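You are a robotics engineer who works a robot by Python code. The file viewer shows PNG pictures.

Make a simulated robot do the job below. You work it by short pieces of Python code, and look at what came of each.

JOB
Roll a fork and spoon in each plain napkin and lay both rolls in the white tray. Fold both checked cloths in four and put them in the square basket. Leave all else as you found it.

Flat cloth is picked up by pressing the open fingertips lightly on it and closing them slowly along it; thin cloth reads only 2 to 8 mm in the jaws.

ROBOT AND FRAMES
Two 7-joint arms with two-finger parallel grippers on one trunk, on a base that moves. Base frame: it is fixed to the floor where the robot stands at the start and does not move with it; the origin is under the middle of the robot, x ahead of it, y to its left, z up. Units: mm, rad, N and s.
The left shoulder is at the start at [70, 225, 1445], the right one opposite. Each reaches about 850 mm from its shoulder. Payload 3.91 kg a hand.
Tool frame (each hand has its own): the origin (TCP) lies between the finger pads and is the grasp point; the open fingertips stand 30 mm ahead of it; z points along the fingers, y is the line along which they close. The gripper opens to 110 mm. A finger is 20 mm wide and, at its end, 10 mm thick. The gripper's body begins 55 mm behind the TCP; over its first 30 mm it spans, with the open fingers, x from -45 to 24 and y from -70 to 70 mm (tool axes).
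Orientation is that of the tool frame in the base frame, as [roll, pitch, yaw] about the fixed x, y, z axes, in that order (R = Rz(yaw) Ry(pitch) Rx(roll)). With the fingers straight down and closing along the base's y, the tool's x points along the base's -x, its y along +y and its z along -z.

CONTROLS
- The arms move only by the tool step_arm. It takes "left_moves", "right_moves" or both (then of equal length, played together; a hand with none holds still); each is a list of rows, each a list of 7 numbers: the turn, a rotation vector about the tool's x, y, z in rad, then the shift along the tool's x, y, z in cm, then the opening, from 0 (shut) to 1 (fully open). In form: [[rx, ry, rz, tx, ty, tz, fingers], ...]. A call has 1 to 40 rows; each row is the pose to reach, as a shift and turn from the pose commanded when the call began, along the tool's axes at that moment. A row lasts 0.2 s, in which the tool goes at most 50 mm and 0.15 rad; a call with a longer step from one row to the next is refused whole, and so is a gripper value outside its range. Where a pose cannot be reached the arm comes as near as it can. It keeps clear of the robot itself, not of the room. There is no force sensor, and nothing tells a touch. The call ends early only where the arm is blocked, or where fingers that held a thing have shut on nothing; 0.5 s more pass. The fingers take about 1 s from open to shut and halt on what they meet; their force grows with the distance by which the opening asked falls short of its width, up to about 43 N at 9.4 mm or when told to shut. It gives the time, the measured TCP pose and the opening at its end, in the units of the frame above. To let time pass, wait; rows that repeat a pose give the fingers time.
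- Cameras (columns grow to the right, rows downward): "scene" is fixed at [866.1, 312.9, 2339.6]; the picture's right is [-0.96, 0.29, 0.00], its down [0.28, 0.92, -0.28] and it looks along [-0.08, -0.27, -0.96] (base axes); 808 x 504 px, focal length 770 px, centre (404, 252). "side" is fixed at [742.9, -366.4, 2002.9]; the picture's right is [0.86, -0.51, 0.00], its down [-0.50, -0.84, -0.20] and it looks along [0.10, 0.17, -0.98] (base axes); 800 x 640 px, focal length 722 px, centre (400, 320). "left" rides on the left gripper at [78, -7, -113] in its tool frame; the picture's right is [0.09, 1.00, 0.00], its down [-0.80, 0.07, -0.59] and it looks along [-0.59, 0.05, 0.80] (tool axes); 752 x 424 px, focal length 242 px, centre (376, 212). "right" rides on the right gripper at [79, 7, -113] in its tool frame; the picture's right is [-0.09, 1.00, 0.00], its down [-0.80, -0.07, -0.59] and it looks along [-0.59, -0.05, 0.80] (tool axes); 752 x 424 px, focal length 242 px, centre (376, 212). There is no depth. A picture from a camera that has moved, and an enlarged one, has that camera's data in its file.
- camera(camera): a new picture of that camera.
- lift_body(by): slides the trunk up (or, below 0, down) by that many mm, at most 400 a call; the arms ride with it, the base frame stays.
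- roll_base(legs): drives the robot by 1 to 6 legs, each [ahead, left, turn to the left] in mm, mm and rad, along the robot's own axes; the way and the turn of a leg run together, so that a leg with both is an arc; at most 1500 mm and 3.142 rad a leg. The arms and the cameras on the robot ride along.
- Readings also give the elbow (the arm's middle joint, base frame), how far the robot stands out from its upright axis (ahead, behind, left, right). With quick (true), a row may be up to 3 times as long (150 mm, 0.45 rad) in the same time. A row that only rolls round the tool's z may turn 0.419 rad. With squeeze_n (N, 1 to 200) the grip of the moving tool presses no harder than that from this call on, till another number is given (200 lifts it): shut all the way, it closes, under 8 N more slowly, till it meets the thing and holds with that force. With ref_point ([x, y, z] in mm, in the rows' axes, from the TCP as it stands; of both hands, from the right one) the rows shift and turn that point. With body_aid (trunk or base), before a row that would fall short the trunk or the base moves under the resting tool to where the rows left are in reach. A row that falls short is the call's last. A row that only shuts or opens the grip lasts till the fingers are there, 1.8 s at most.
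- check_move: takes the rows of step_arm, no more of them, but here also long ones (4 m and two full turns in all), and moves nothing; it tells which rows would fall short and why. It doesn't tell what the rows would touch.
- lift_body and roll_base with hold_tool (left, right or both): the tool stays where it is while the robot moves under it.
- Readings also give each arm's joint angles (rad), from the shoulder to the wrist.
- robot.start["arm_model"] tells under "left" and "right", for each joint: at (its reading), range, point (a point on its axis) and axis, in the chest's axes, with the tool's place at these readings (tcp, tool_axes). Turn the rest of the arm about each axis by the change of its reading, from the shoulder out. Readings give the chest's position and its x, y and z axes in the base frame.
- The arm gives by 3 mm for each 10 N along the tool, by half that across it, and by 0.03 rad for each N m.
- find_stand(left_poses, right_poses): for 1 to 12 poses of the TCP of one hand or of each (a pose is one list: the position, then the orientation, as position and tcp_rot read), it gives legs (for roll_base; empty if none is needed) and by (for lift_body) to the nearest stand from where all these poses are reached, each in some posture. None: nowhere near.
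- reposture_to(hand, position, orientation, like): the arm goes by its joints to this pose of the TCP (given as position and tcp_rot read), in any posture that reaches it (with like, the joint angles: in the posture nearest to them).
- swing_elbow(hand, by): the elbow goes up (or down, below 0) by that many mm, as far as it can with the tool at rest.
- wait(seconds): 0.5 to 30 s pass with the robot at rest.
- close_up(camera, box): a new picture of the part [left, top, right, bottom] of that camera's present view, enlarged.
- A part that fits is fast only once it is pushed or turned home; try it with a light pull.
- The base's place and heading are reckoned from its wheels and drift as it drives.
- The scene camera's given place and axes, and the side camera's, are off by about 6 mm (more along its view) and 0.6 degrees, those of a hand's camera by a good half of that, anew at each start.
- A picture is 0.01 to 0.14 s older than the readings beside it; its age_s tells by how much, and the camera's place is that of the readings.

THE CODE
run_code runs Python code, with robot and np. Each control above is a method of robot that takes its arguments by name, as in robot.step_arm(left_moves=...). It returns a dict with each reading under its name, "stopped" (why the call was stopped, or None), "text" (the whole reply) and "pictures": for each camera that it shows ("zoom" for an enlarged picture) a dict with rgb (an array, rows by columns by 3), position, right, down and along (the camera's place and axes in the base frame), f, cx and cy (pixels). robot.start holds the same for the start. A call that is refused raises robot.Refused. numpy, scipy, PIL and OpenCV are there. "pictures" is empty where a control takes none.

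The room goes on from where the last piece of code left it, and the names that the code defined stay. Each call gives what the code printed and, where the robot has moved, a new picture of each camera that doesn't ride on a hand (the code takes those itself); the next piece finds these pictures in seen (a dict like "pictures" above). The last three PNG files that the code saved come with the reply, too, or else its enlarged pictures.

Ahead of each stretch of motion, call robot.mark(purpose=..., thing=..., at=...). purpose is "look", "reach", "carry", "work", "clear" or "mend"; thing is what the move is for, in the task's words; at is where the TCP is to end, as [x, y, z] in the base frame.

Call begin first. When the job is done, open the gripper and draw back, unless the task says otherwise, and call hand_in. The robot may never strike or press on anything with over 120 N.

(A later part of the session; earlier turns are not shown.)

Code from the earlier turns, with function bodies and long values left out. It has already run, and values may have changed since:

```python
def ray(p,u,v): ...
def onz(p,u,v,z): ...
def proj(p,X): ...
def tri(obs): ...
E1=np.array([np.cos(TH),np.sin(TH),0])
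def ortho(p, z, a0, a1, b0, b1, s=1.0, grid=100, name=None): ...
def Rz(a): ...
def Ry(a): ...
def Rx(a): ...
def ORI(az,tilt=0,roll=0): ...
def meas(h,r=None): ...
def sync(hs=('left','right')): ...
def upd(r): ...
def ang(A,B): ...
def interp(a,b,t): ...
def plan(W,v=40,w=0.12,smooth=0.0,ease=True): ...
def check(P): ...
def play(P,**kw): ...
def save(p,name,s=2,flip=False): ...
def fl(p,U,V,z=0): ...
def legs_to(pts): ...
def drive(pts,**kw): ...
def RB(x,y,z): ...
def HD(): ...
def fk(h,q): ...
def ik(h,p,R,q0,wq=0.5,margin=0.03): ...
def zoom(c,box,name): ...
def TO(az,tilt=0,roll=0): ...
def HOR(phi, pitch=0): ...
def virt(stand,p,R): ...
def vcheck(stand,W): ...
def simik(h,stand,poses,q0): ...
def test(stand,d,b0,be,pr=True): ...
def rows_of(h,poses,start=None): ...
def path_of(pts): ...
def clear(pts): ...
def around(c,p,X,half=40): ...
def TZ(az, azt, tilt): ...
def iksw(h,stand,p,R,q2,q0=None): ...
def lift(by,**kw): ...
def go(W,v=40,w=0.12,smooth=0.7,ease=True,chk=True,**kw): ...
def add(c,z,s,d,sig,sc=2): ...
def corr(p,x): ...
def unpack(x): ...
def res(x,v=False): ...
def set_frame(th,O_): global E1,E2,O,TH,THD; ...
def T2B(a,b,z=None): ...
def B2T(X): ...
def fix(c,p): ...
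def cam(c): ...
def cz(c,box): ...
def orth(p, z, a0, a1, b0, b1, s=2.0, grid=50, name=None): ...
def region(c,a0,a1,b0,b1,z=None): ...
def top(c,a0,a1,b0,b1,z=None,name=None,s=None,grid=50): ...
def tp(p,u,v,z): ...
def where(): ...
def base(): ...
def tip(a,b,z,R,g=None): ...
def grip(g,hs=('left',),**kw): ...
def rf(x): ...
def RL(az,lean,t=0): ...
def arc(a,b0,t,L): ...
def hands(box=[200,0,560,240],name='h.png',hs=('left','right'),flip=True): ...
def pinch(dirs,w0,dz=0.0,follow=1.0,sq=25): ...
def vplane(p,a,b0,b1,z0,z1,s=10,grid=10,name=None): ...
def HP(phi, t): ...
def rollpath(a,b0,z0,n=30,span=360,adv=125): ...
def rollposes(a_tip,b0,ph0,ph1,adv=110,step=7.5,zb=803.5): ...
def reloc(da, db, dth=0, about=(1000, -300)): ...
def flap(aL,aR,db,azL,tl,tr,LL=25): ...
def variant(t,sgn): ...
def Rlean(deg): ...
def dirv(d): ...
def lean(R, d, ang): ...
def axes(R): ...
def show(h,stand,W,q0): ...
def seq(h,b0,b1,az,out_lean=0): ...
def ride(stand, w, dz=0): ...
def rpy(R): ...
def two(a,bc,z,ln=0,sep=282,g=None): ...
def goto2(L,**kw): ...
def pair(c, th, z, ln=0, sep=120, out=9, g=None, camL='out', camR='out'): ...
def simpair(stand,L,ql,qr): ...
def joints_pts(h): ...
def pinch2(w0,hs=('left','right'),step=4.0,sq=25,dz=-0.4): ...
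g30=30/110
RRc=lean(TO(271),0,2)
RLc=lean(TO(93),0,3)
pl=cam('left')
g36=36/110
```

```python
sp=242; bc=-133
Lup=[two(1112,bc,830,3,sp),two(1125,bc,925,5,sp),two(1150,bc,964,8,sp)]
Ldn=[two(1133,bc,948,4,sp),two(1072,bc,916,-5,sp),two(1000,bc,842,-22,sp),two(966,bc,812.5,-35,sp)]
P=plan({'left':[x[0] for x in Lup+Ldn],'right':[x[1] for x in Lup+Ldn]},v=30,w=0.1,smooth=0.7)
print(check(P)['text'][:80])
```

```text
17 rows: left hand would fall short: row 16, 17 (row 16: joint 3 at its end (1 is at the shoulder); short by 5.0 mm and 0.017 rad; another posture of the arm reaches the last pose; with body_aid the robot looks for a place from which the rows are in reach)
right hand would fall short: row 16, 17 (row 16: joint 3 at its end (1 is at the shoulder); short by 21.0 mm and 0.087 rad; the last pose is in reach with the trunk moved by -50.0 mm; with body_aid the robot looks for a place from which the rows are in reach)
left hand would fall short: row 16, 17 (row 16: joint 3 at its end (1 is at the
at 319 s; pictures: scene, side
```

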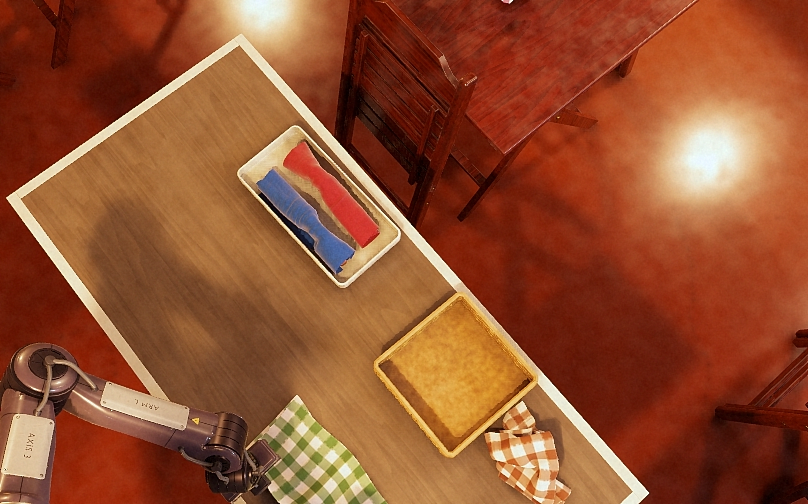

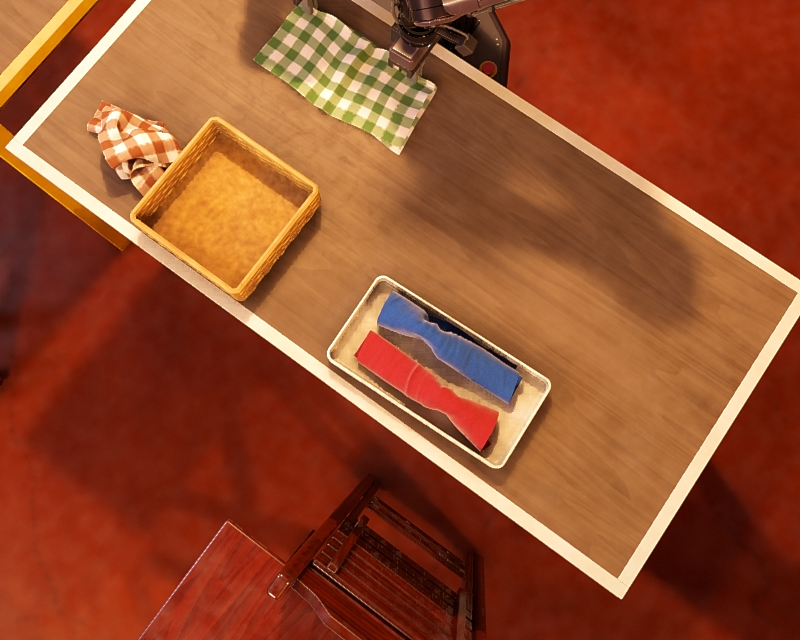

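```python
Ldn=[two(1135,bc,948,4,sp),two(1074,bc,916,-4,sp),two(1004,bc,843,-16,sp),two(972,bc,814,-24,sp)]
Lrel=[two(950,bc,820,-18,sp),two(945,bc,850,-10,sp)]
P=plan({'left':[x[0] for x in Lup+Ldn+Lrel],'right':[x[1] for x in Lup+Ldn+Lrel]},v=30,w=0.1,smooth=0.7)
t=check(P)['text']
if t.startswith('every'):
    robot.mark(purpose='mend',thing='green checked cloth',at=[float(x) for x in T2B(1150,-254,994)])
    goto2(Lup,v=[15,25,22],w=0.1)
    where()
    hands([200,0,560,260])
```

```text
18 rows: every row is in reach
left TCP [1154.  -254.3  993.8] tip [1149.9 -254.1  964.1] err [-0.2 -0.3  0.1] w 2.2 q [0.95, 1.2, -1.43, 2.46, -1.39, -0.61, 1.2] elb [1249.1 -535.4 1288. ]
right TCP [1154.8  -12.3  993.3] tip [1150.7  -12.3  963.6] err [ 0.6 -0.3 -0.4] w 2.5 q [-0.14, 0.3, -0.84, 2.26, -0.06, -1.86, -0.64] elb [1394.1  258.1 1069. ]
t 322.4 base [1432.1  -38.9 -181.1] chest z 1359.3 None
at 323 s; pictures: scene, side, h.png
```

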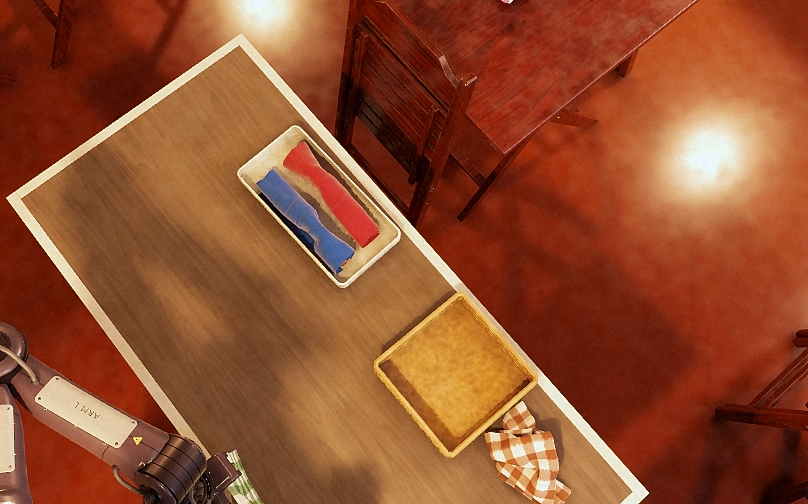

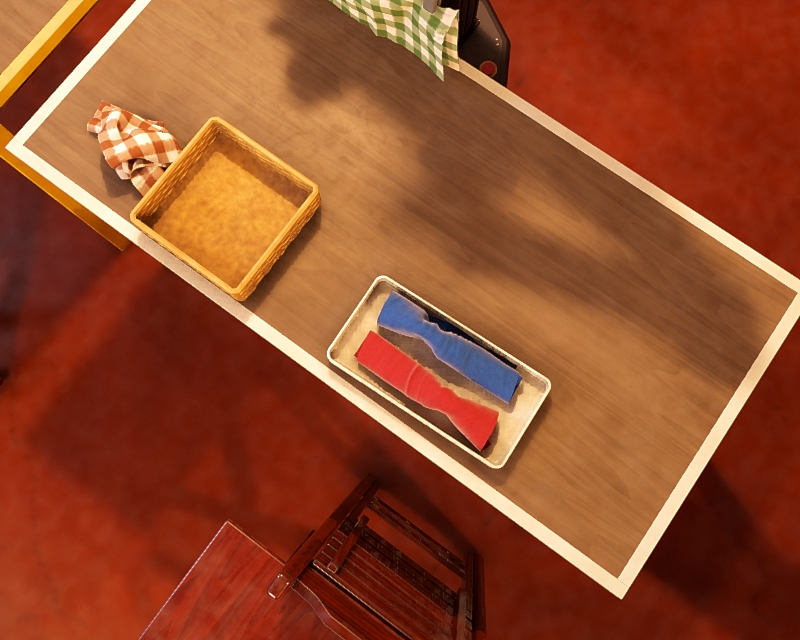

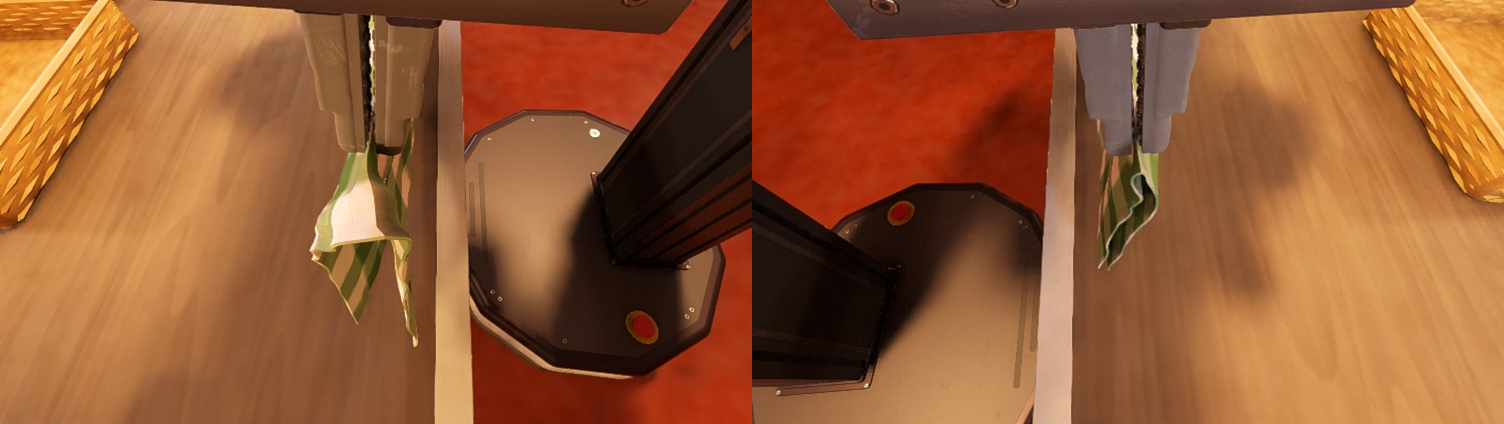

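```python
robot.mark(purpose='mend',thing='green checked cloth',at=[float(x) for x in T2B(960,-254,841)])
goto2(Ldn,v=[14,17,21,14],w=0.1)
where()
hands([130,0,630,300])
q=top('side',900,1180,-350,50,803,name='g.png',s=3,grid=20)
```

```text
NOT MOVED 16 rows: right hand would fall short: row 12, 13, 14, 15, 16 (row 12: the arm would meet the robot's body; short by 16.0 mm and 0.035 rad; another posture of the arm reaches the last pose; with body_aid the robot looks for a place from which the rows are in reach)
Traceback (most recent call last):
  File "code116", line 2, in <module>
    goto2(Ldn,v=[14,17,21,14],w=0.1)
    ~~~~~^^^^^^^^^^^^^^^^^^^^^^^^^^^
  File "code95", line 4, in goto2
    return go({'left':[x[0] for x in L],'right':[x[1] for x in L]},**kw)
  File "code25", line 10, in go
    print('NOT MOVED',n,'rows:',r['text']);raise RuntimeError('out of reach')
                                           ^^^^^^^^^^^^^^^^^^^^^^^^^^^^^^^^^^
RuntimeError: out of reach
at 324 s; pictures: scene, side
```

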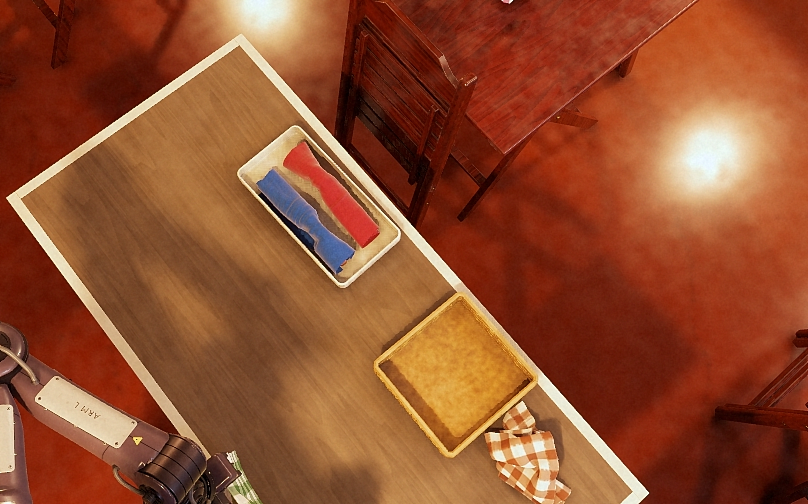

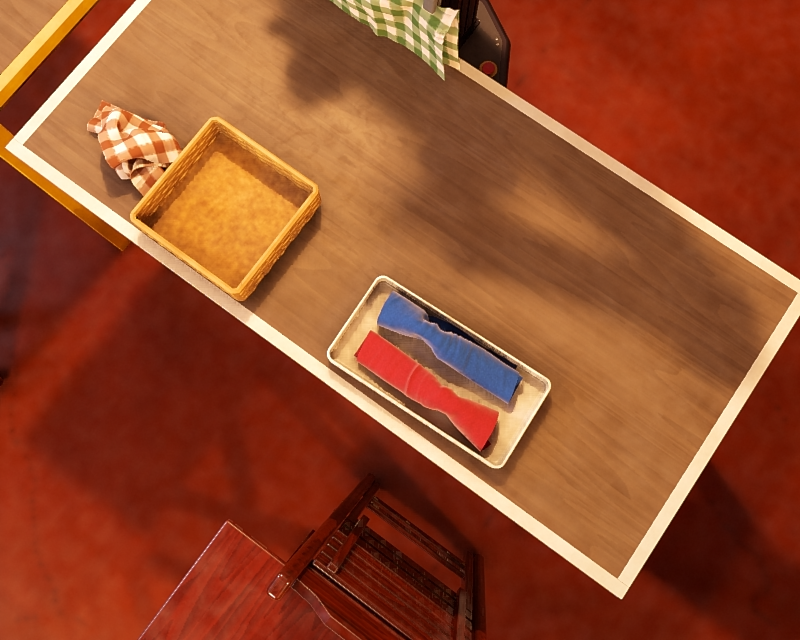

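```python
def mk(bc2,l1,l2,l3):
    return [two(1135,bc+0.15*(bc2-bc),950,4,sp),two(1074,bc+0.6*(bc2-bc),916,l1,sp),two(1004,bc2,843,l2,sp),two(972,bc2,814,l3,sp)]
for bc2,l1,l2,l3 in [(-133,0,-10,-20),(-133,-6,-20,-24),(-115,-4,-16,-24),(-100,-4,-16,-24),(-133,2,-6,-14)]:
    L=mk(bc2,l1,l2,l3)
    for v in [[14,17,21,14],[18,24,28,18]]:
        P=plan({'left':[x[0] for x in L],'right':[x[1] for x in L]},v=v,w=0.1,smooth=0.7)
        print(bc2,l1,l2,l3,v,end=' '); check(P)
```

```text
-133 0 -10 -20 [14, 17, 21, 14] 16 rows: right hand would fall short: row 12, 13, 14, 15, 16 (row 12: the arm would meet the robot's body; short by 9.0 mm and 0.017 rad; another posture of the arm reaches the last pose; with body_aid the robot looks for a place from which the rows are in reach)
-133 0 -10 -20 [18, 24, 28, 18] 12 rows: right hand would fall short: row 9, 10, 11, 12 (row 9: the arm would meet the robot's body; short by 12.0 mm and 0.017 rad; another posture of the arm reaches the last pose; with body_aid the robot looks for a place from which the rows are in reach)
-133 -6 -20 -24 [14, 17, 21, 14] 16 rows: right hand would fall short: row 12, 13, 14, 15, 16 (row 12: the arm would meet the robot's body; short by 19.0 mm and 0.052 rad; another posture of the arm reaches the last pose; with body_aid the robot looks for a place from which the rows are in reach)
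-133 -6 -20 -24 [18, 24, 28, 18] 12 rows: right hand would fall short: row 9, 10, 11, 12 (row 9: the arm would meet the robot's body; short by 24.0 mm and 0.052 rad; another posture of the arm reaches the last pose; with body_aid the robot looks for a place from which the rows are in reach)
-115 -4 -16 -24 [14, 17, 21, 14] 16 rows: right hand would fall short: row 13, 14, 15, 16 (row 13: the arm would meet the robot's body; short by 15.0 mm and 0.035 rad; another posture of the arm reaches the last pose; with body_aid the robot looks for a place from which the rows are in reach)
-115 -4 -16 -24 [18, 24, 28, 18] 12 rows: right hand would fall short: row 9, 10, 11, 12 (row 9: the arm would meet the robot's body; short by 12.0 mm and 0.035 rad; another posture of the arm reaches the last pose; with body_aid the robot looks for a place from which the rows are in reach)
-100 -4 -16 -24 [14, 17, 21, 14] 16 rows: right hand would fall short: row 13, 14, 15, 16 (row 13: the arm would meet the robot's body; short by 6.0 mm and 0.017 rad; another posture of the arm reaches the last pose; with body_aid the robot looks for a place from which the rows are in reach)
-100 -4 -16 -24 [18, 24, 28, 18] 12 rows: right hand would fall short: row 9, 10, 11, 12 (row 9: the arm would meet the robot's body; short by 12.0 mm and 0.035 rad; another posture of the arm reaches the last pose; with body_aid the robot looks for a place from which the rows are in reach)
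-133 2 -6 -14 [14, 17, 21, 14] 16 rows: right hand would fall short: row 13, 14, 15, 16 (row 13: the arm would meet the robot's body; short by 4.0 mm and 0.017 rad; another posture of the arm reaches the last pose; with body_aid the robot looks for a place from which the rows are in reach)
-133 2 -6 -14 [18, 24, 28, 18] 12 rows: right hand would fall short: row 10, 11, 12 (row 10: the arm would meet the robot's body; short by 10.0 mm and 0.035 rad; another posture of the arm reaches the last pose; with body_aid the robot looks for a place from which the rows are in reach)
at 324 s; pictures: scene, side
```

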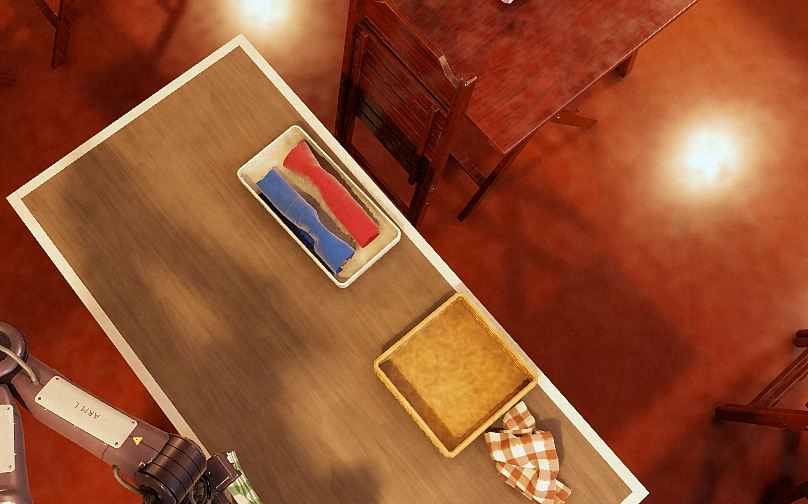

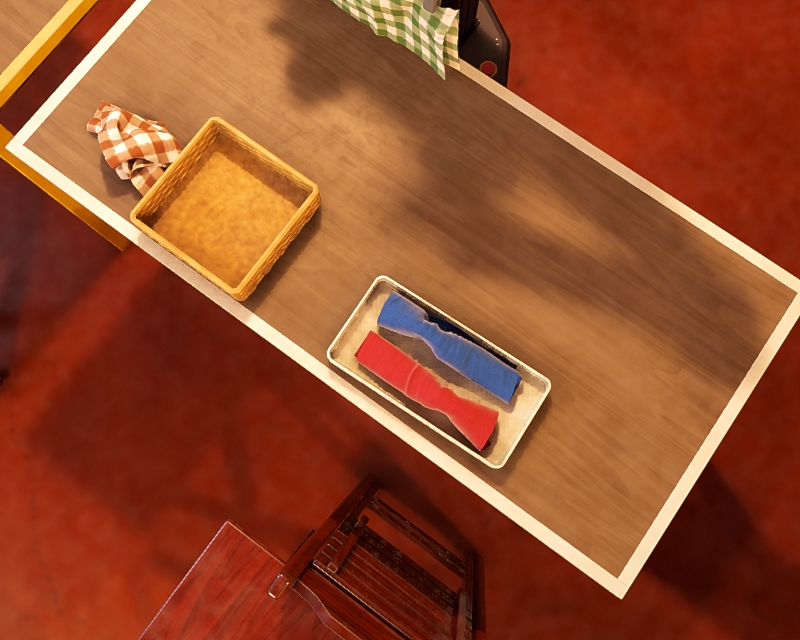

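```python
robot.mark(purpose='mend',thing='green checked cloth',at=[float(x) for x in T2B(1150,-12,994)])
upd(robot.swing_elbow(hand='right',by=130))
where()
for v in [[14,17,21,14]]:
    P=plan({'left':[x[0] for x in Ldn],'right':[x[1] for x in Ldn]},v=v,w=0.1,smooth=0.7)
    t=check(P)['text']
if t.startswith('every'):
    robot.mark(purpose='mend',thing='green checked cloth',at=[float(x) for x in T2B(960,-254,841)])
    play(P)
    where()
    hands([130,0,630,300])
    q=top('side',900,1180,-350,50,803,name='g.png',s=3,grid=20)
```

```text
left TCP [1153.8 -254.3  993.4] tip [1149.7 -254.2  963.7] err [-0.3 -0.3 -0.3] w 2.2 q [0.95, 1.2, -1.43, 2.46, -1.39, -0.61, 1.2] elb [1250.  -535.8 1288. ]
right TCP [1154.1  -12.8  993.1] tip [1150.   -12.8  963.4] err [-0.  -0.8 -0.6] w 2.5 q [0.5, 0.46, -1.55, 2.21, 1.13, -1.98, -1.13] elb [1234.3  302.7 1115. ]
t 326.2 base [1432.1  -38.9 -181.1] chest z 1359.0 None
16 rows: right hand would fall short: row 12, 13, 14, 15, 16 (row 12: the arm would meet the robot's body; short by 10.0 mm and 0.017 rad; another posture of the arm reaches the last pose; with body_aid the robot looks for a place from which the rows are in reach)
at 326 s; pictures: scene, side
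```

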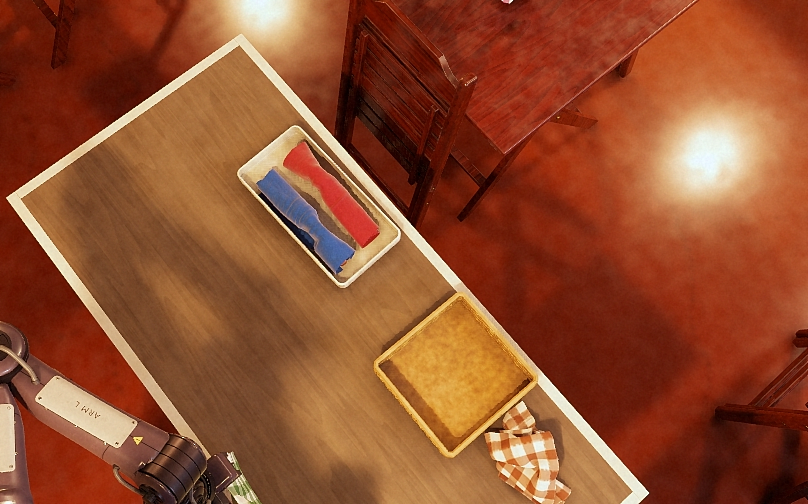

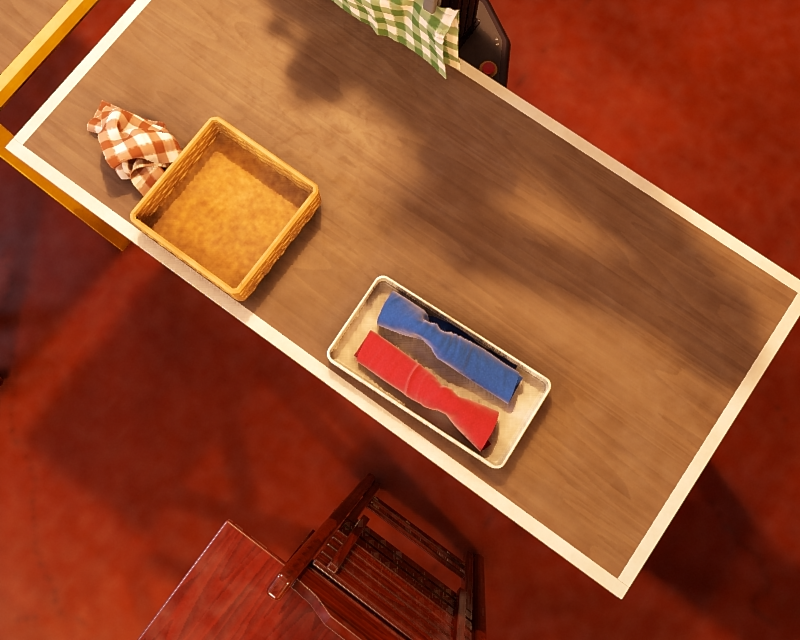

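```python
import contextlib,io
def chk(L,v,w=0.1):
    P=plan({'left':[x[0] for x in L],'right':[x[1] for x in L]},v=v,w=w,smooth=0.7)
    with contextlib.redirect_stdout(io.StringIO()):
        t=check(P)['text']
    return P,t
def mk(bc2,l0,l1,l2,l3,a3=972):
    return [two(1135,bc+0.15*(bc2-bc),950,l0,sp),two(1074,bc+0.6*(bc2-bc),916,l1,sp),two(1004,bc2,843,l2,sp),two(a3,bc2,814,l3,sp)]
for args in [(-133,8,8,4,-5),(-133,6,2,-4,-14),(-133,-2,-14,-22,-24),(-100,6,2,-6,-16),(-80,4,-4,-14,-22),(-60,4,-4,-16,-24)]:
    for v in [[14,17,21,14],30]:
        P,t=chk(mk(*args),v); print(args,v,t[:150])
```

```text
(-133, 8, 8, 4, -5) [14, 17, 21, 14] every row is in reach
(-133, 8, 8, 4, -5) 30 every row is in reach
(-133, 6, 2, -4, -14) [14, 17, 21, 14] right hand would fall short: row 13, 14, 15, 16 (row 13: the arm would meet the robot's body; short by 7.0 mm and 0.017 rad; another posture of the ar
(-133, 6, 2, -4, -14) 30 right hand would fall short: row 8, 9, 10 (row 8: the arm would meet the robot's body; short by 4.0 mm and 0.0 rad; another posture of the arm reaches
(-133, -2, -14, -22, -24) [14, 17, 21, 14] right hand would fall short: row 6, 7, 8, 10, 11, 12, 13, 14, 15, 16 (row 6: joint 6 at its end (1 is at the shoulder); short by 6.0 mm and 0.017 rad;
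(-133, -2, -14, -22, -24) 30 right hand would fall short: row 5, 7, 8, 9, 10, 11 (row 5: joint 6 at its end (1 is at the shoulder); short by 17.0 mm and 0.052 rad; another posture
(-100, 6, 2, -6, -16) [14, 17, 21, 14] right hand would fall short: row 14, 15, 16 (row 14: the arm would meet the robot's body; short by 6.0 mm and 0.017 rad; another posture of the arm re
(-100, 6, 2, -6, -16) 30 right hand would fall short: row 9, 10 (row 9: the arm would meet the robot's body; short by 14.0 mm and 0.052 rad; another posture of the arm reaches
(-80, 4, -4, -14, -22) [14, 17, 21, 14] right hand would fall short: row 15, 16 (row 15: the arm would meet the robot's body; short by 13.0 mm and 0.035 rad; another posture of the arm reach
(-80, 4, -4, -14, -22) 30 right hand would fall short: row 9, 10 (row 9: the arm would meet the robot's body; short by 6.0 mm and 0.017 rad; another posture of the arm reaches 
(-60, 4, -4, -16, -24) [14, 17, 21, 14] every row is in reach
(-60, 4, -4, -16, -24) 30 every row is in reach
at 326 s; pictures: scene, side
```

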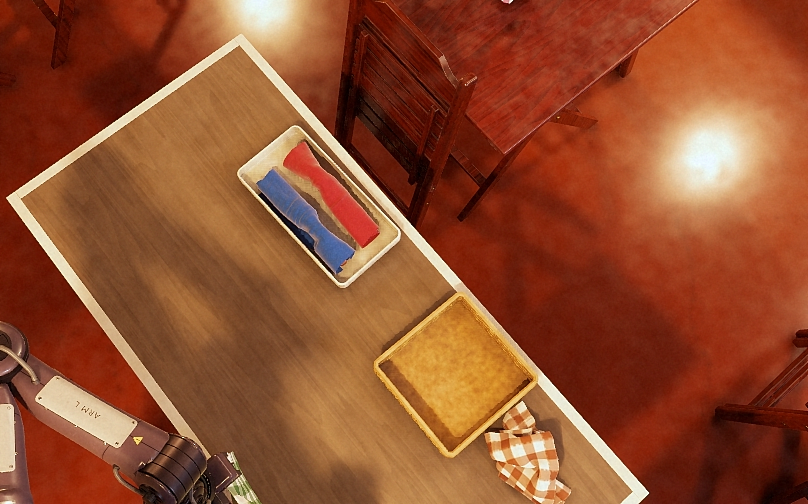

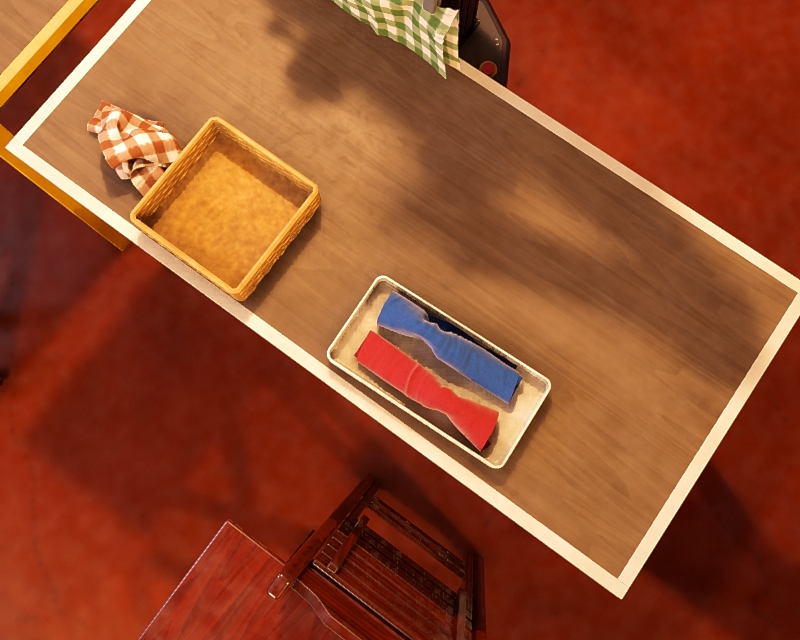

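```python
L=[two(1135,bc,950,8,sp),two(1074,bc,917,8,sp),two(1004,bc,846,4,sp),two(972,bc,818,-5,sp)]
P,t=chk(L,[14,17,21,14]); print(t)
if t.startswith('every'):
    robot.mark(purpose='mend',thing='green checked cloth',at=[float(x) for x in T2B(970,-254,848)])
    play(P)
    where()
    hands([130,0,630,300])
    q=top('side',900,1180,-350,50,803,name='g.png',s=3,grid=20)
```

```text
every row is in reach
left TCP [ 969.4 -254.   848.2] tip [ 971.9 -254.   818.3] err [-0.   0.   0.3] w 2.2 q [0.96, 0.66, -1.45, 1.31, -1.25, -0.34, 0.58] elb [1149.6 -430.2 1219. ]
right TCP [968.8 -11.4 848. ] tip [971.3 -11.4 818.1] err [-0.6  0.6  0.1] w 2.5 q [0.22, -0.13, -0.41, 1.28, -0.04, -1.6, -1.11] elb [1283.4  139.1 1074. ]
t 331.6 base [1432.1  -38.9 -181.1] chest z 1359.4 None
at 332 s; pictures: scene, side, h.png, g.png
```

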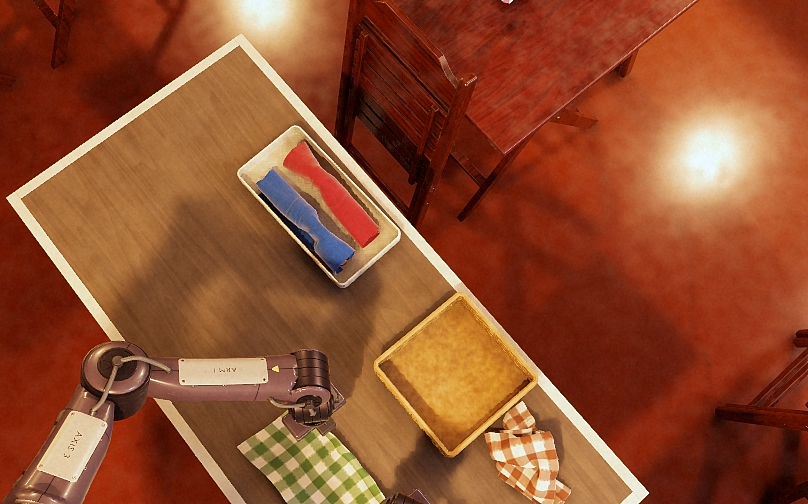

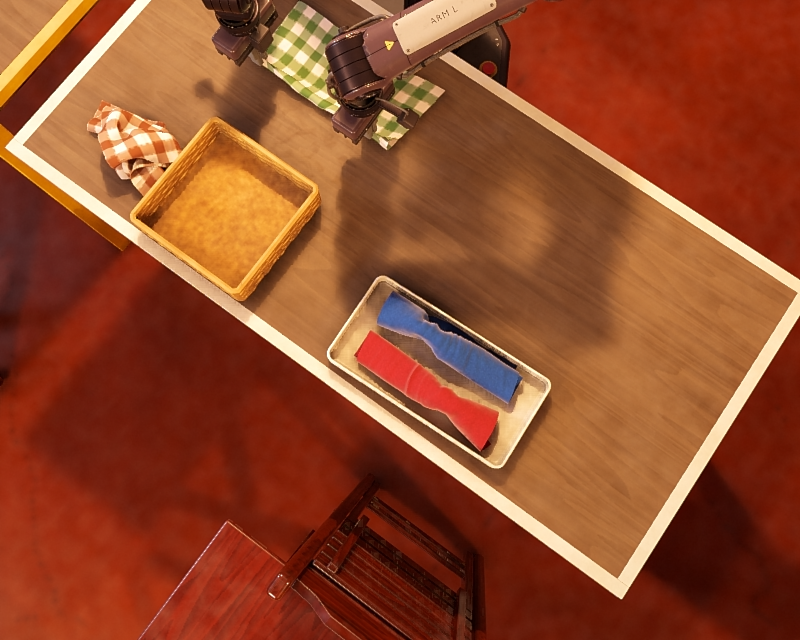

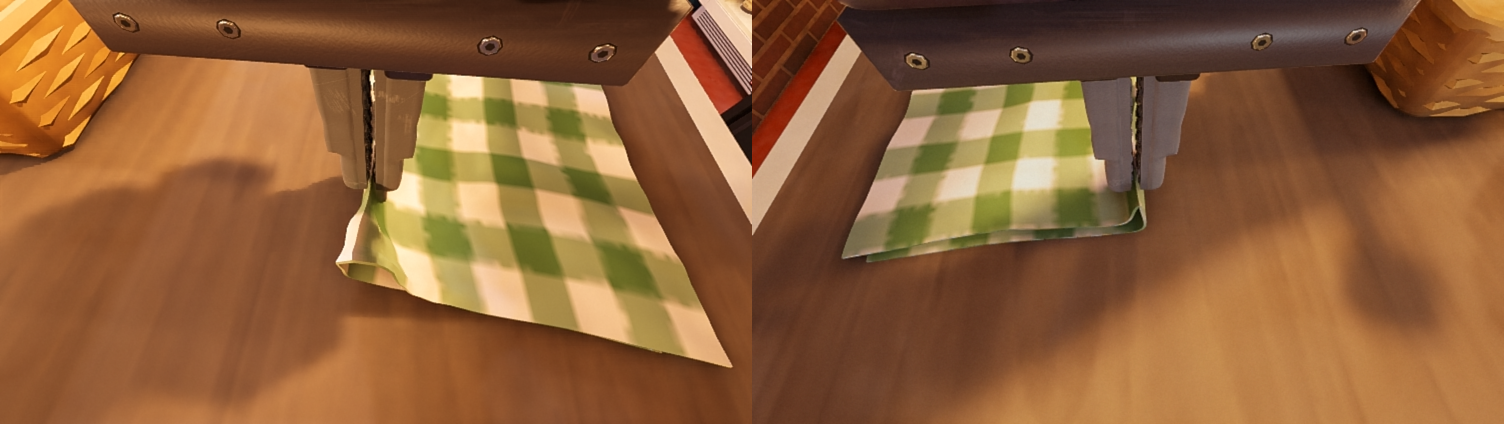

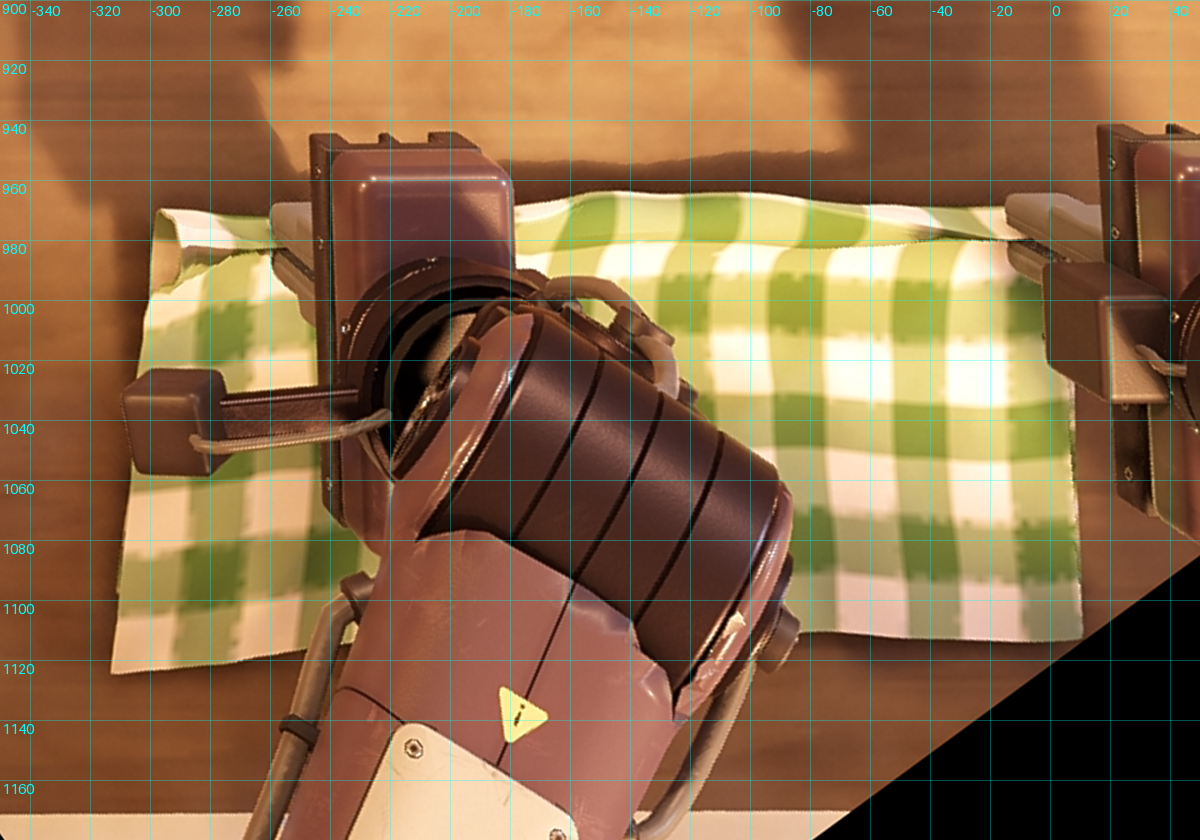

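```python
q=top('scene',1040,1160,-340,-90,803,name='g.png',s=6,grid=20)
pl=cam('left'); pr=cam('right')
orth(pl,803,1040,1160,-340,-90,s=5,grid=20,name='ol.png')
orth(pr,803,1040,1160,-200,50,s=5,grid=20,name='or.png')
```

```text
at 332 s; pictures: g.png, ol.png, or.png
```

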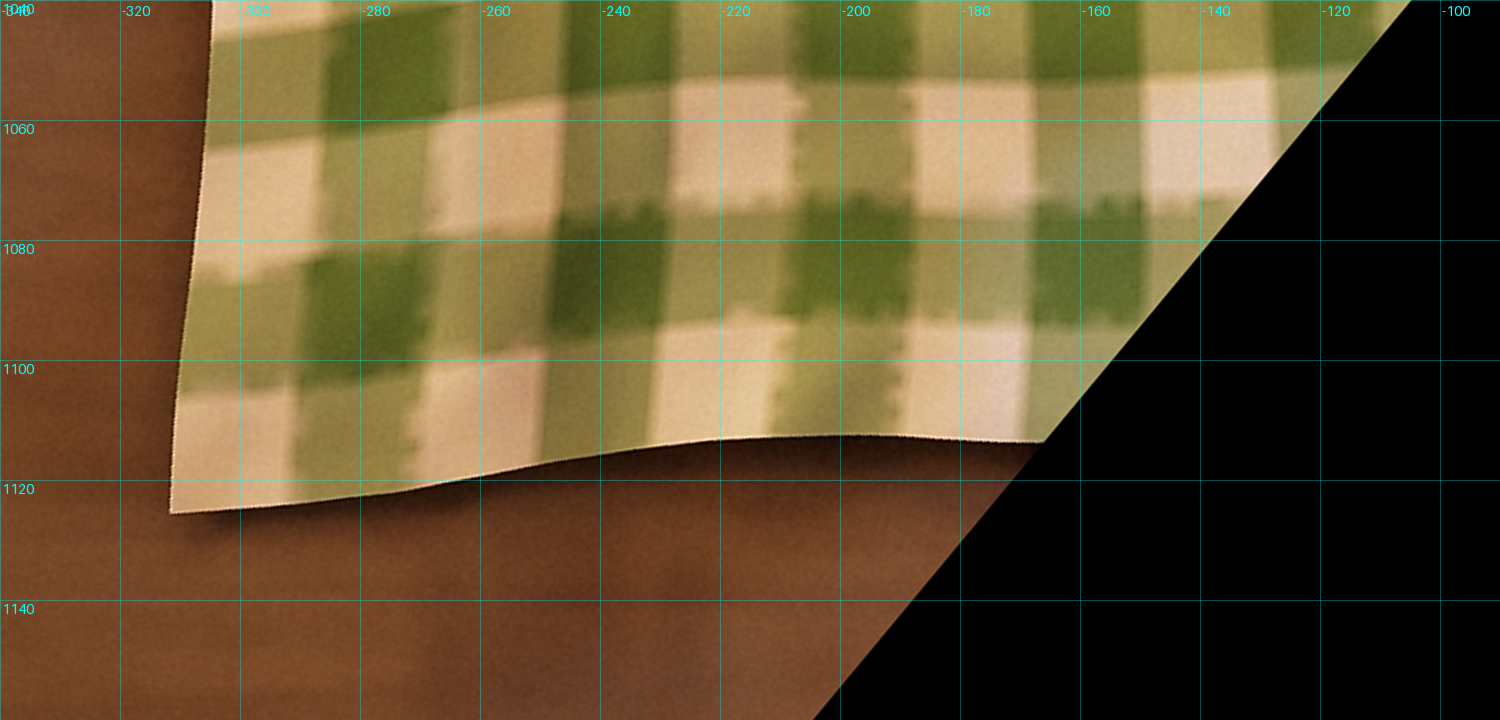

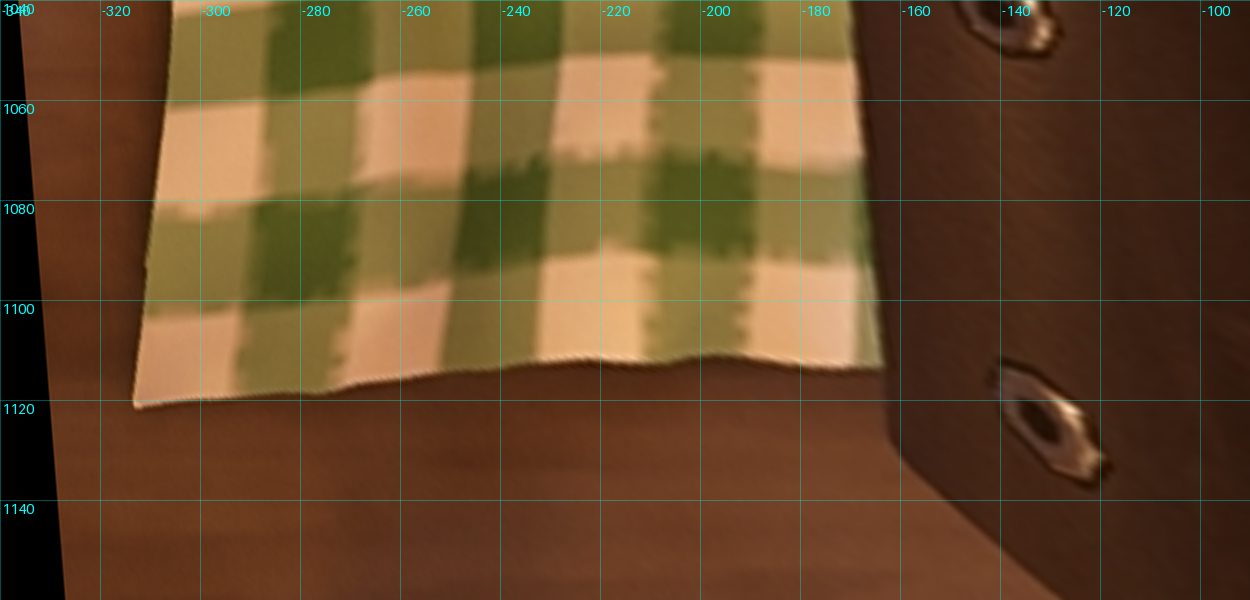

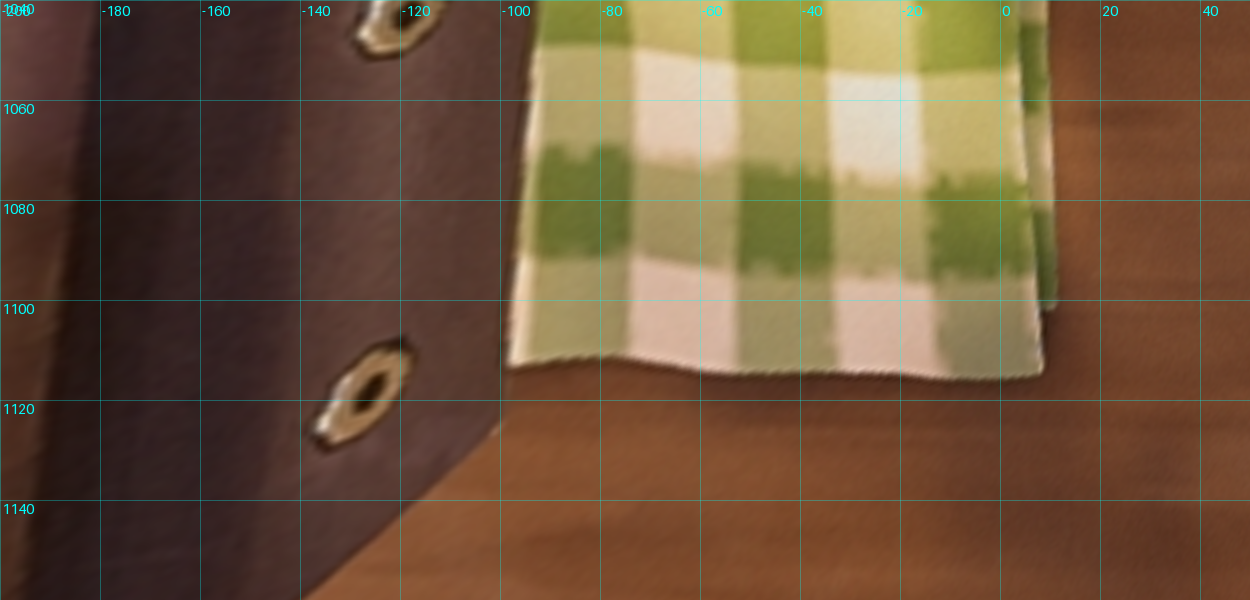

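```python
robot.mark(purpose='work',thing='green checked cloth',at=[float(x) for x in T2B(945,-254,830)])
g13=13/110
goto2([two(962,bc,804.5,0,sp)],v=8)
goto2([two(961,bc,803,1,sp,g=g13)],v=2,ease=False)
goto2([two(959,bc,800.4,2,sp,g=g13),two(943,bc,800.4,2,sp,g=g13)],v=[3,5],smooth=0)
where()
hands([130,0,630,300])
q=top('side',900,1180,-350,50,803,name='g.png',s=3,grid=20)
q=top('scene',1040,1160,-340,-90,803,name='g2.png',s=5,grid=20)
```

```text
left TCP [ 944.6 -253.9  832.2] tip [ 943.8 -253.9  802.2] err [0.6 0.1 1.8] w 13.5 q [0.94, 0.65, -1.46, 1.26, -1.1, -0.39, 0.51] elb [1151.7 -427.9 1214. ]
right TCP [944.1 -12.  833.1] tip [943.1 -12.  803.1] err [ 0.  -0.   2.7] w 13.5 q [0.25, -0.1, -0.46, 1.21, -0.03, -1.45, -1.09] elb [1272.8  147.2 1076. ]
t 334.8 base [1432.1  -38.9 -181.1] chest z 1359.5 None
at 335 s; pictures: scene, side, h.png, g.png, g2.png
```

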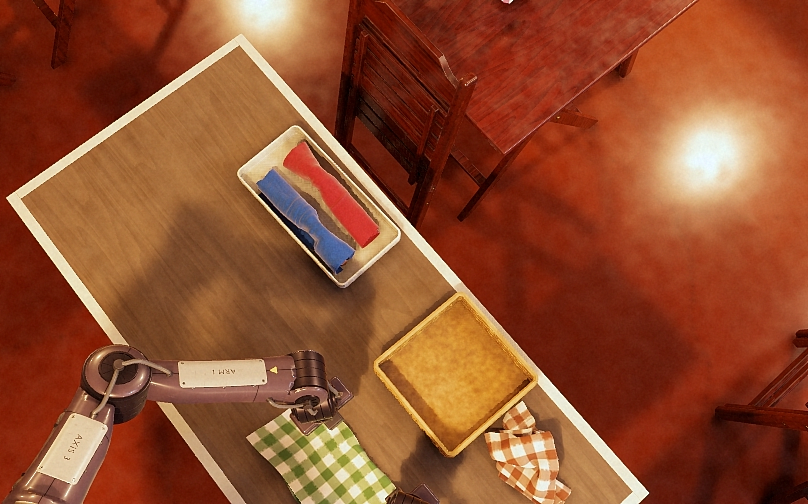

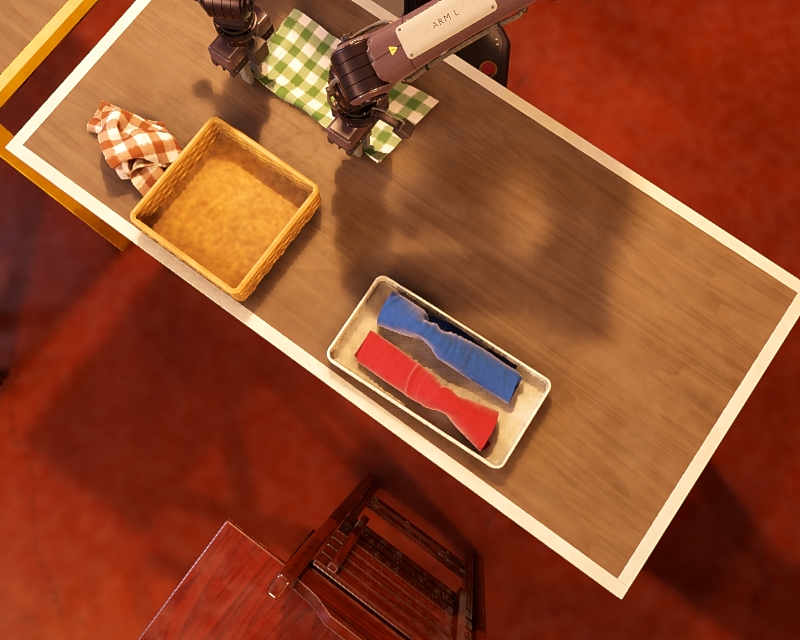

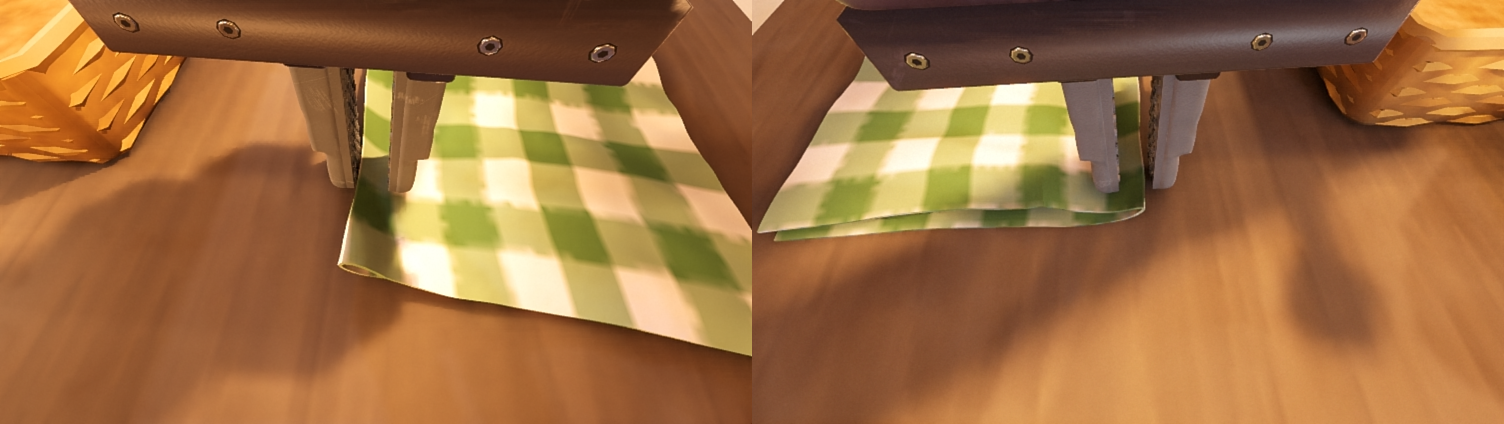

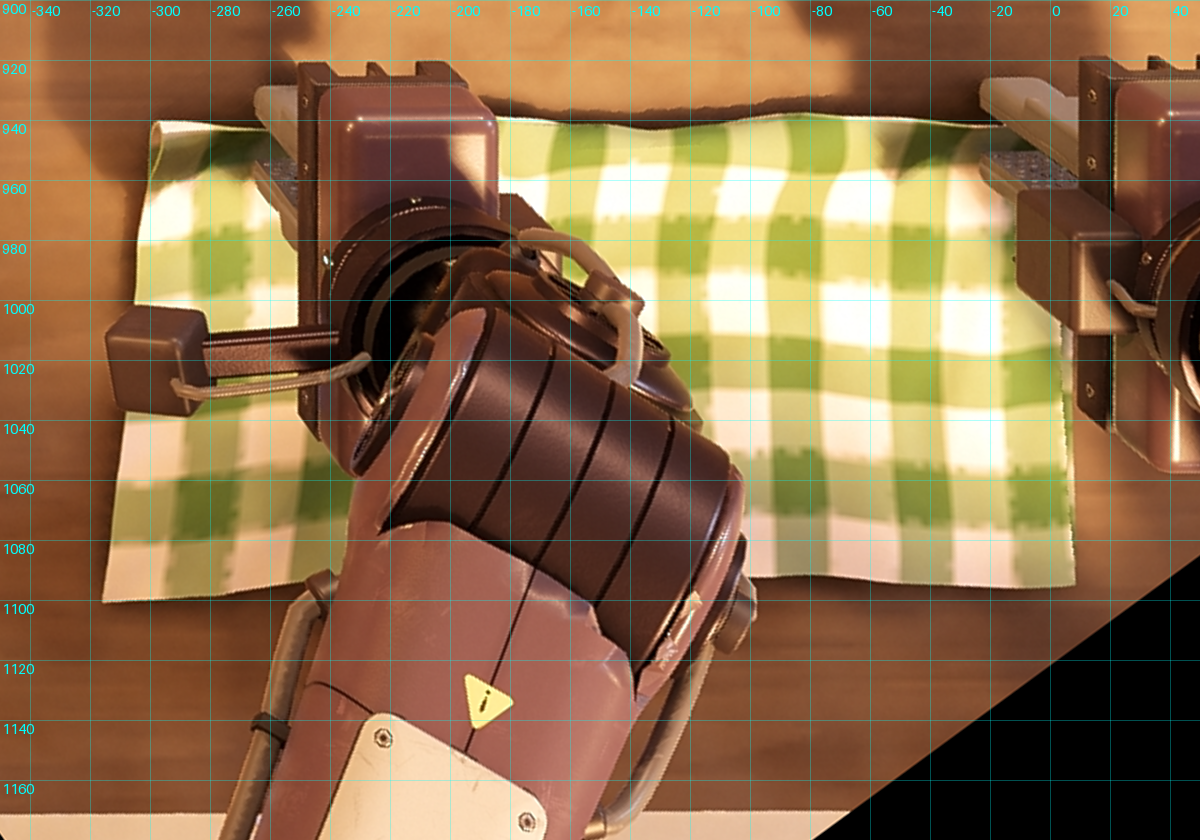

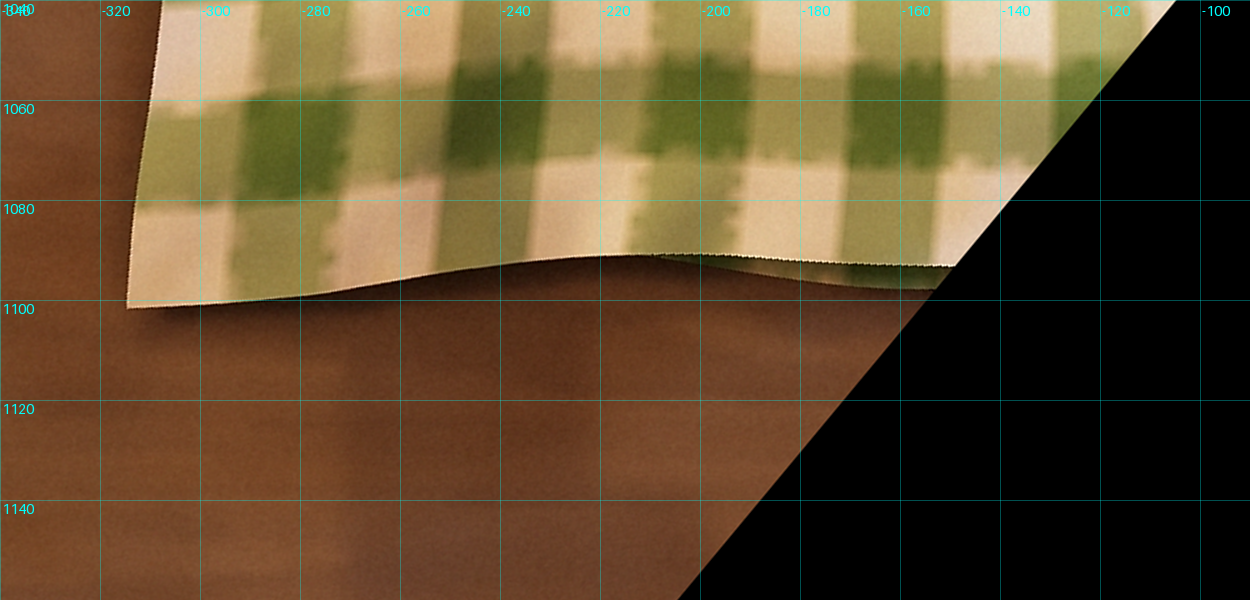

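```python
robot.mark(purpose='work',thing='green checked cloth',at=[float(x) for x in T2B(922,-254,830)])
goto2([two(921,bc,800.8,2,sp,g=g13)],v=8,smooth=0)
where()
q=top('scene',1020,1140,-340,-70,803,name='g2.png',s=5,grid=20)
pr=cam('right')
orth(pr,803,900,1140,-200,50,s=4,grid=20,name='or.png')
```

```text
left TCP [ 922.4 -254.   832.2] tip [ 921.6 -253.9  802.2] err [0.4 0.  1.4] w 13.5 q [0.96, 0.6, -1.46, 1.16, -1.11, -0.36, 0.46] elb [1141.7 -413.5 1214. ]
right TCP [922.4 -11.8 833.1] tip [921.3 -11.7 803.1] err [0.3 0.2 2.3] w 13.5 q [0.32, -0.13, -0.43, 1.11, -0.04, -1.43, -1.09] elb [1253.3  140.6 1084. ]
t 336.0 base [1432.1  -38.9 -181.1] chest z 1359.5 None
at 336 s; pictures: scene, side, g2.png, or.png
```

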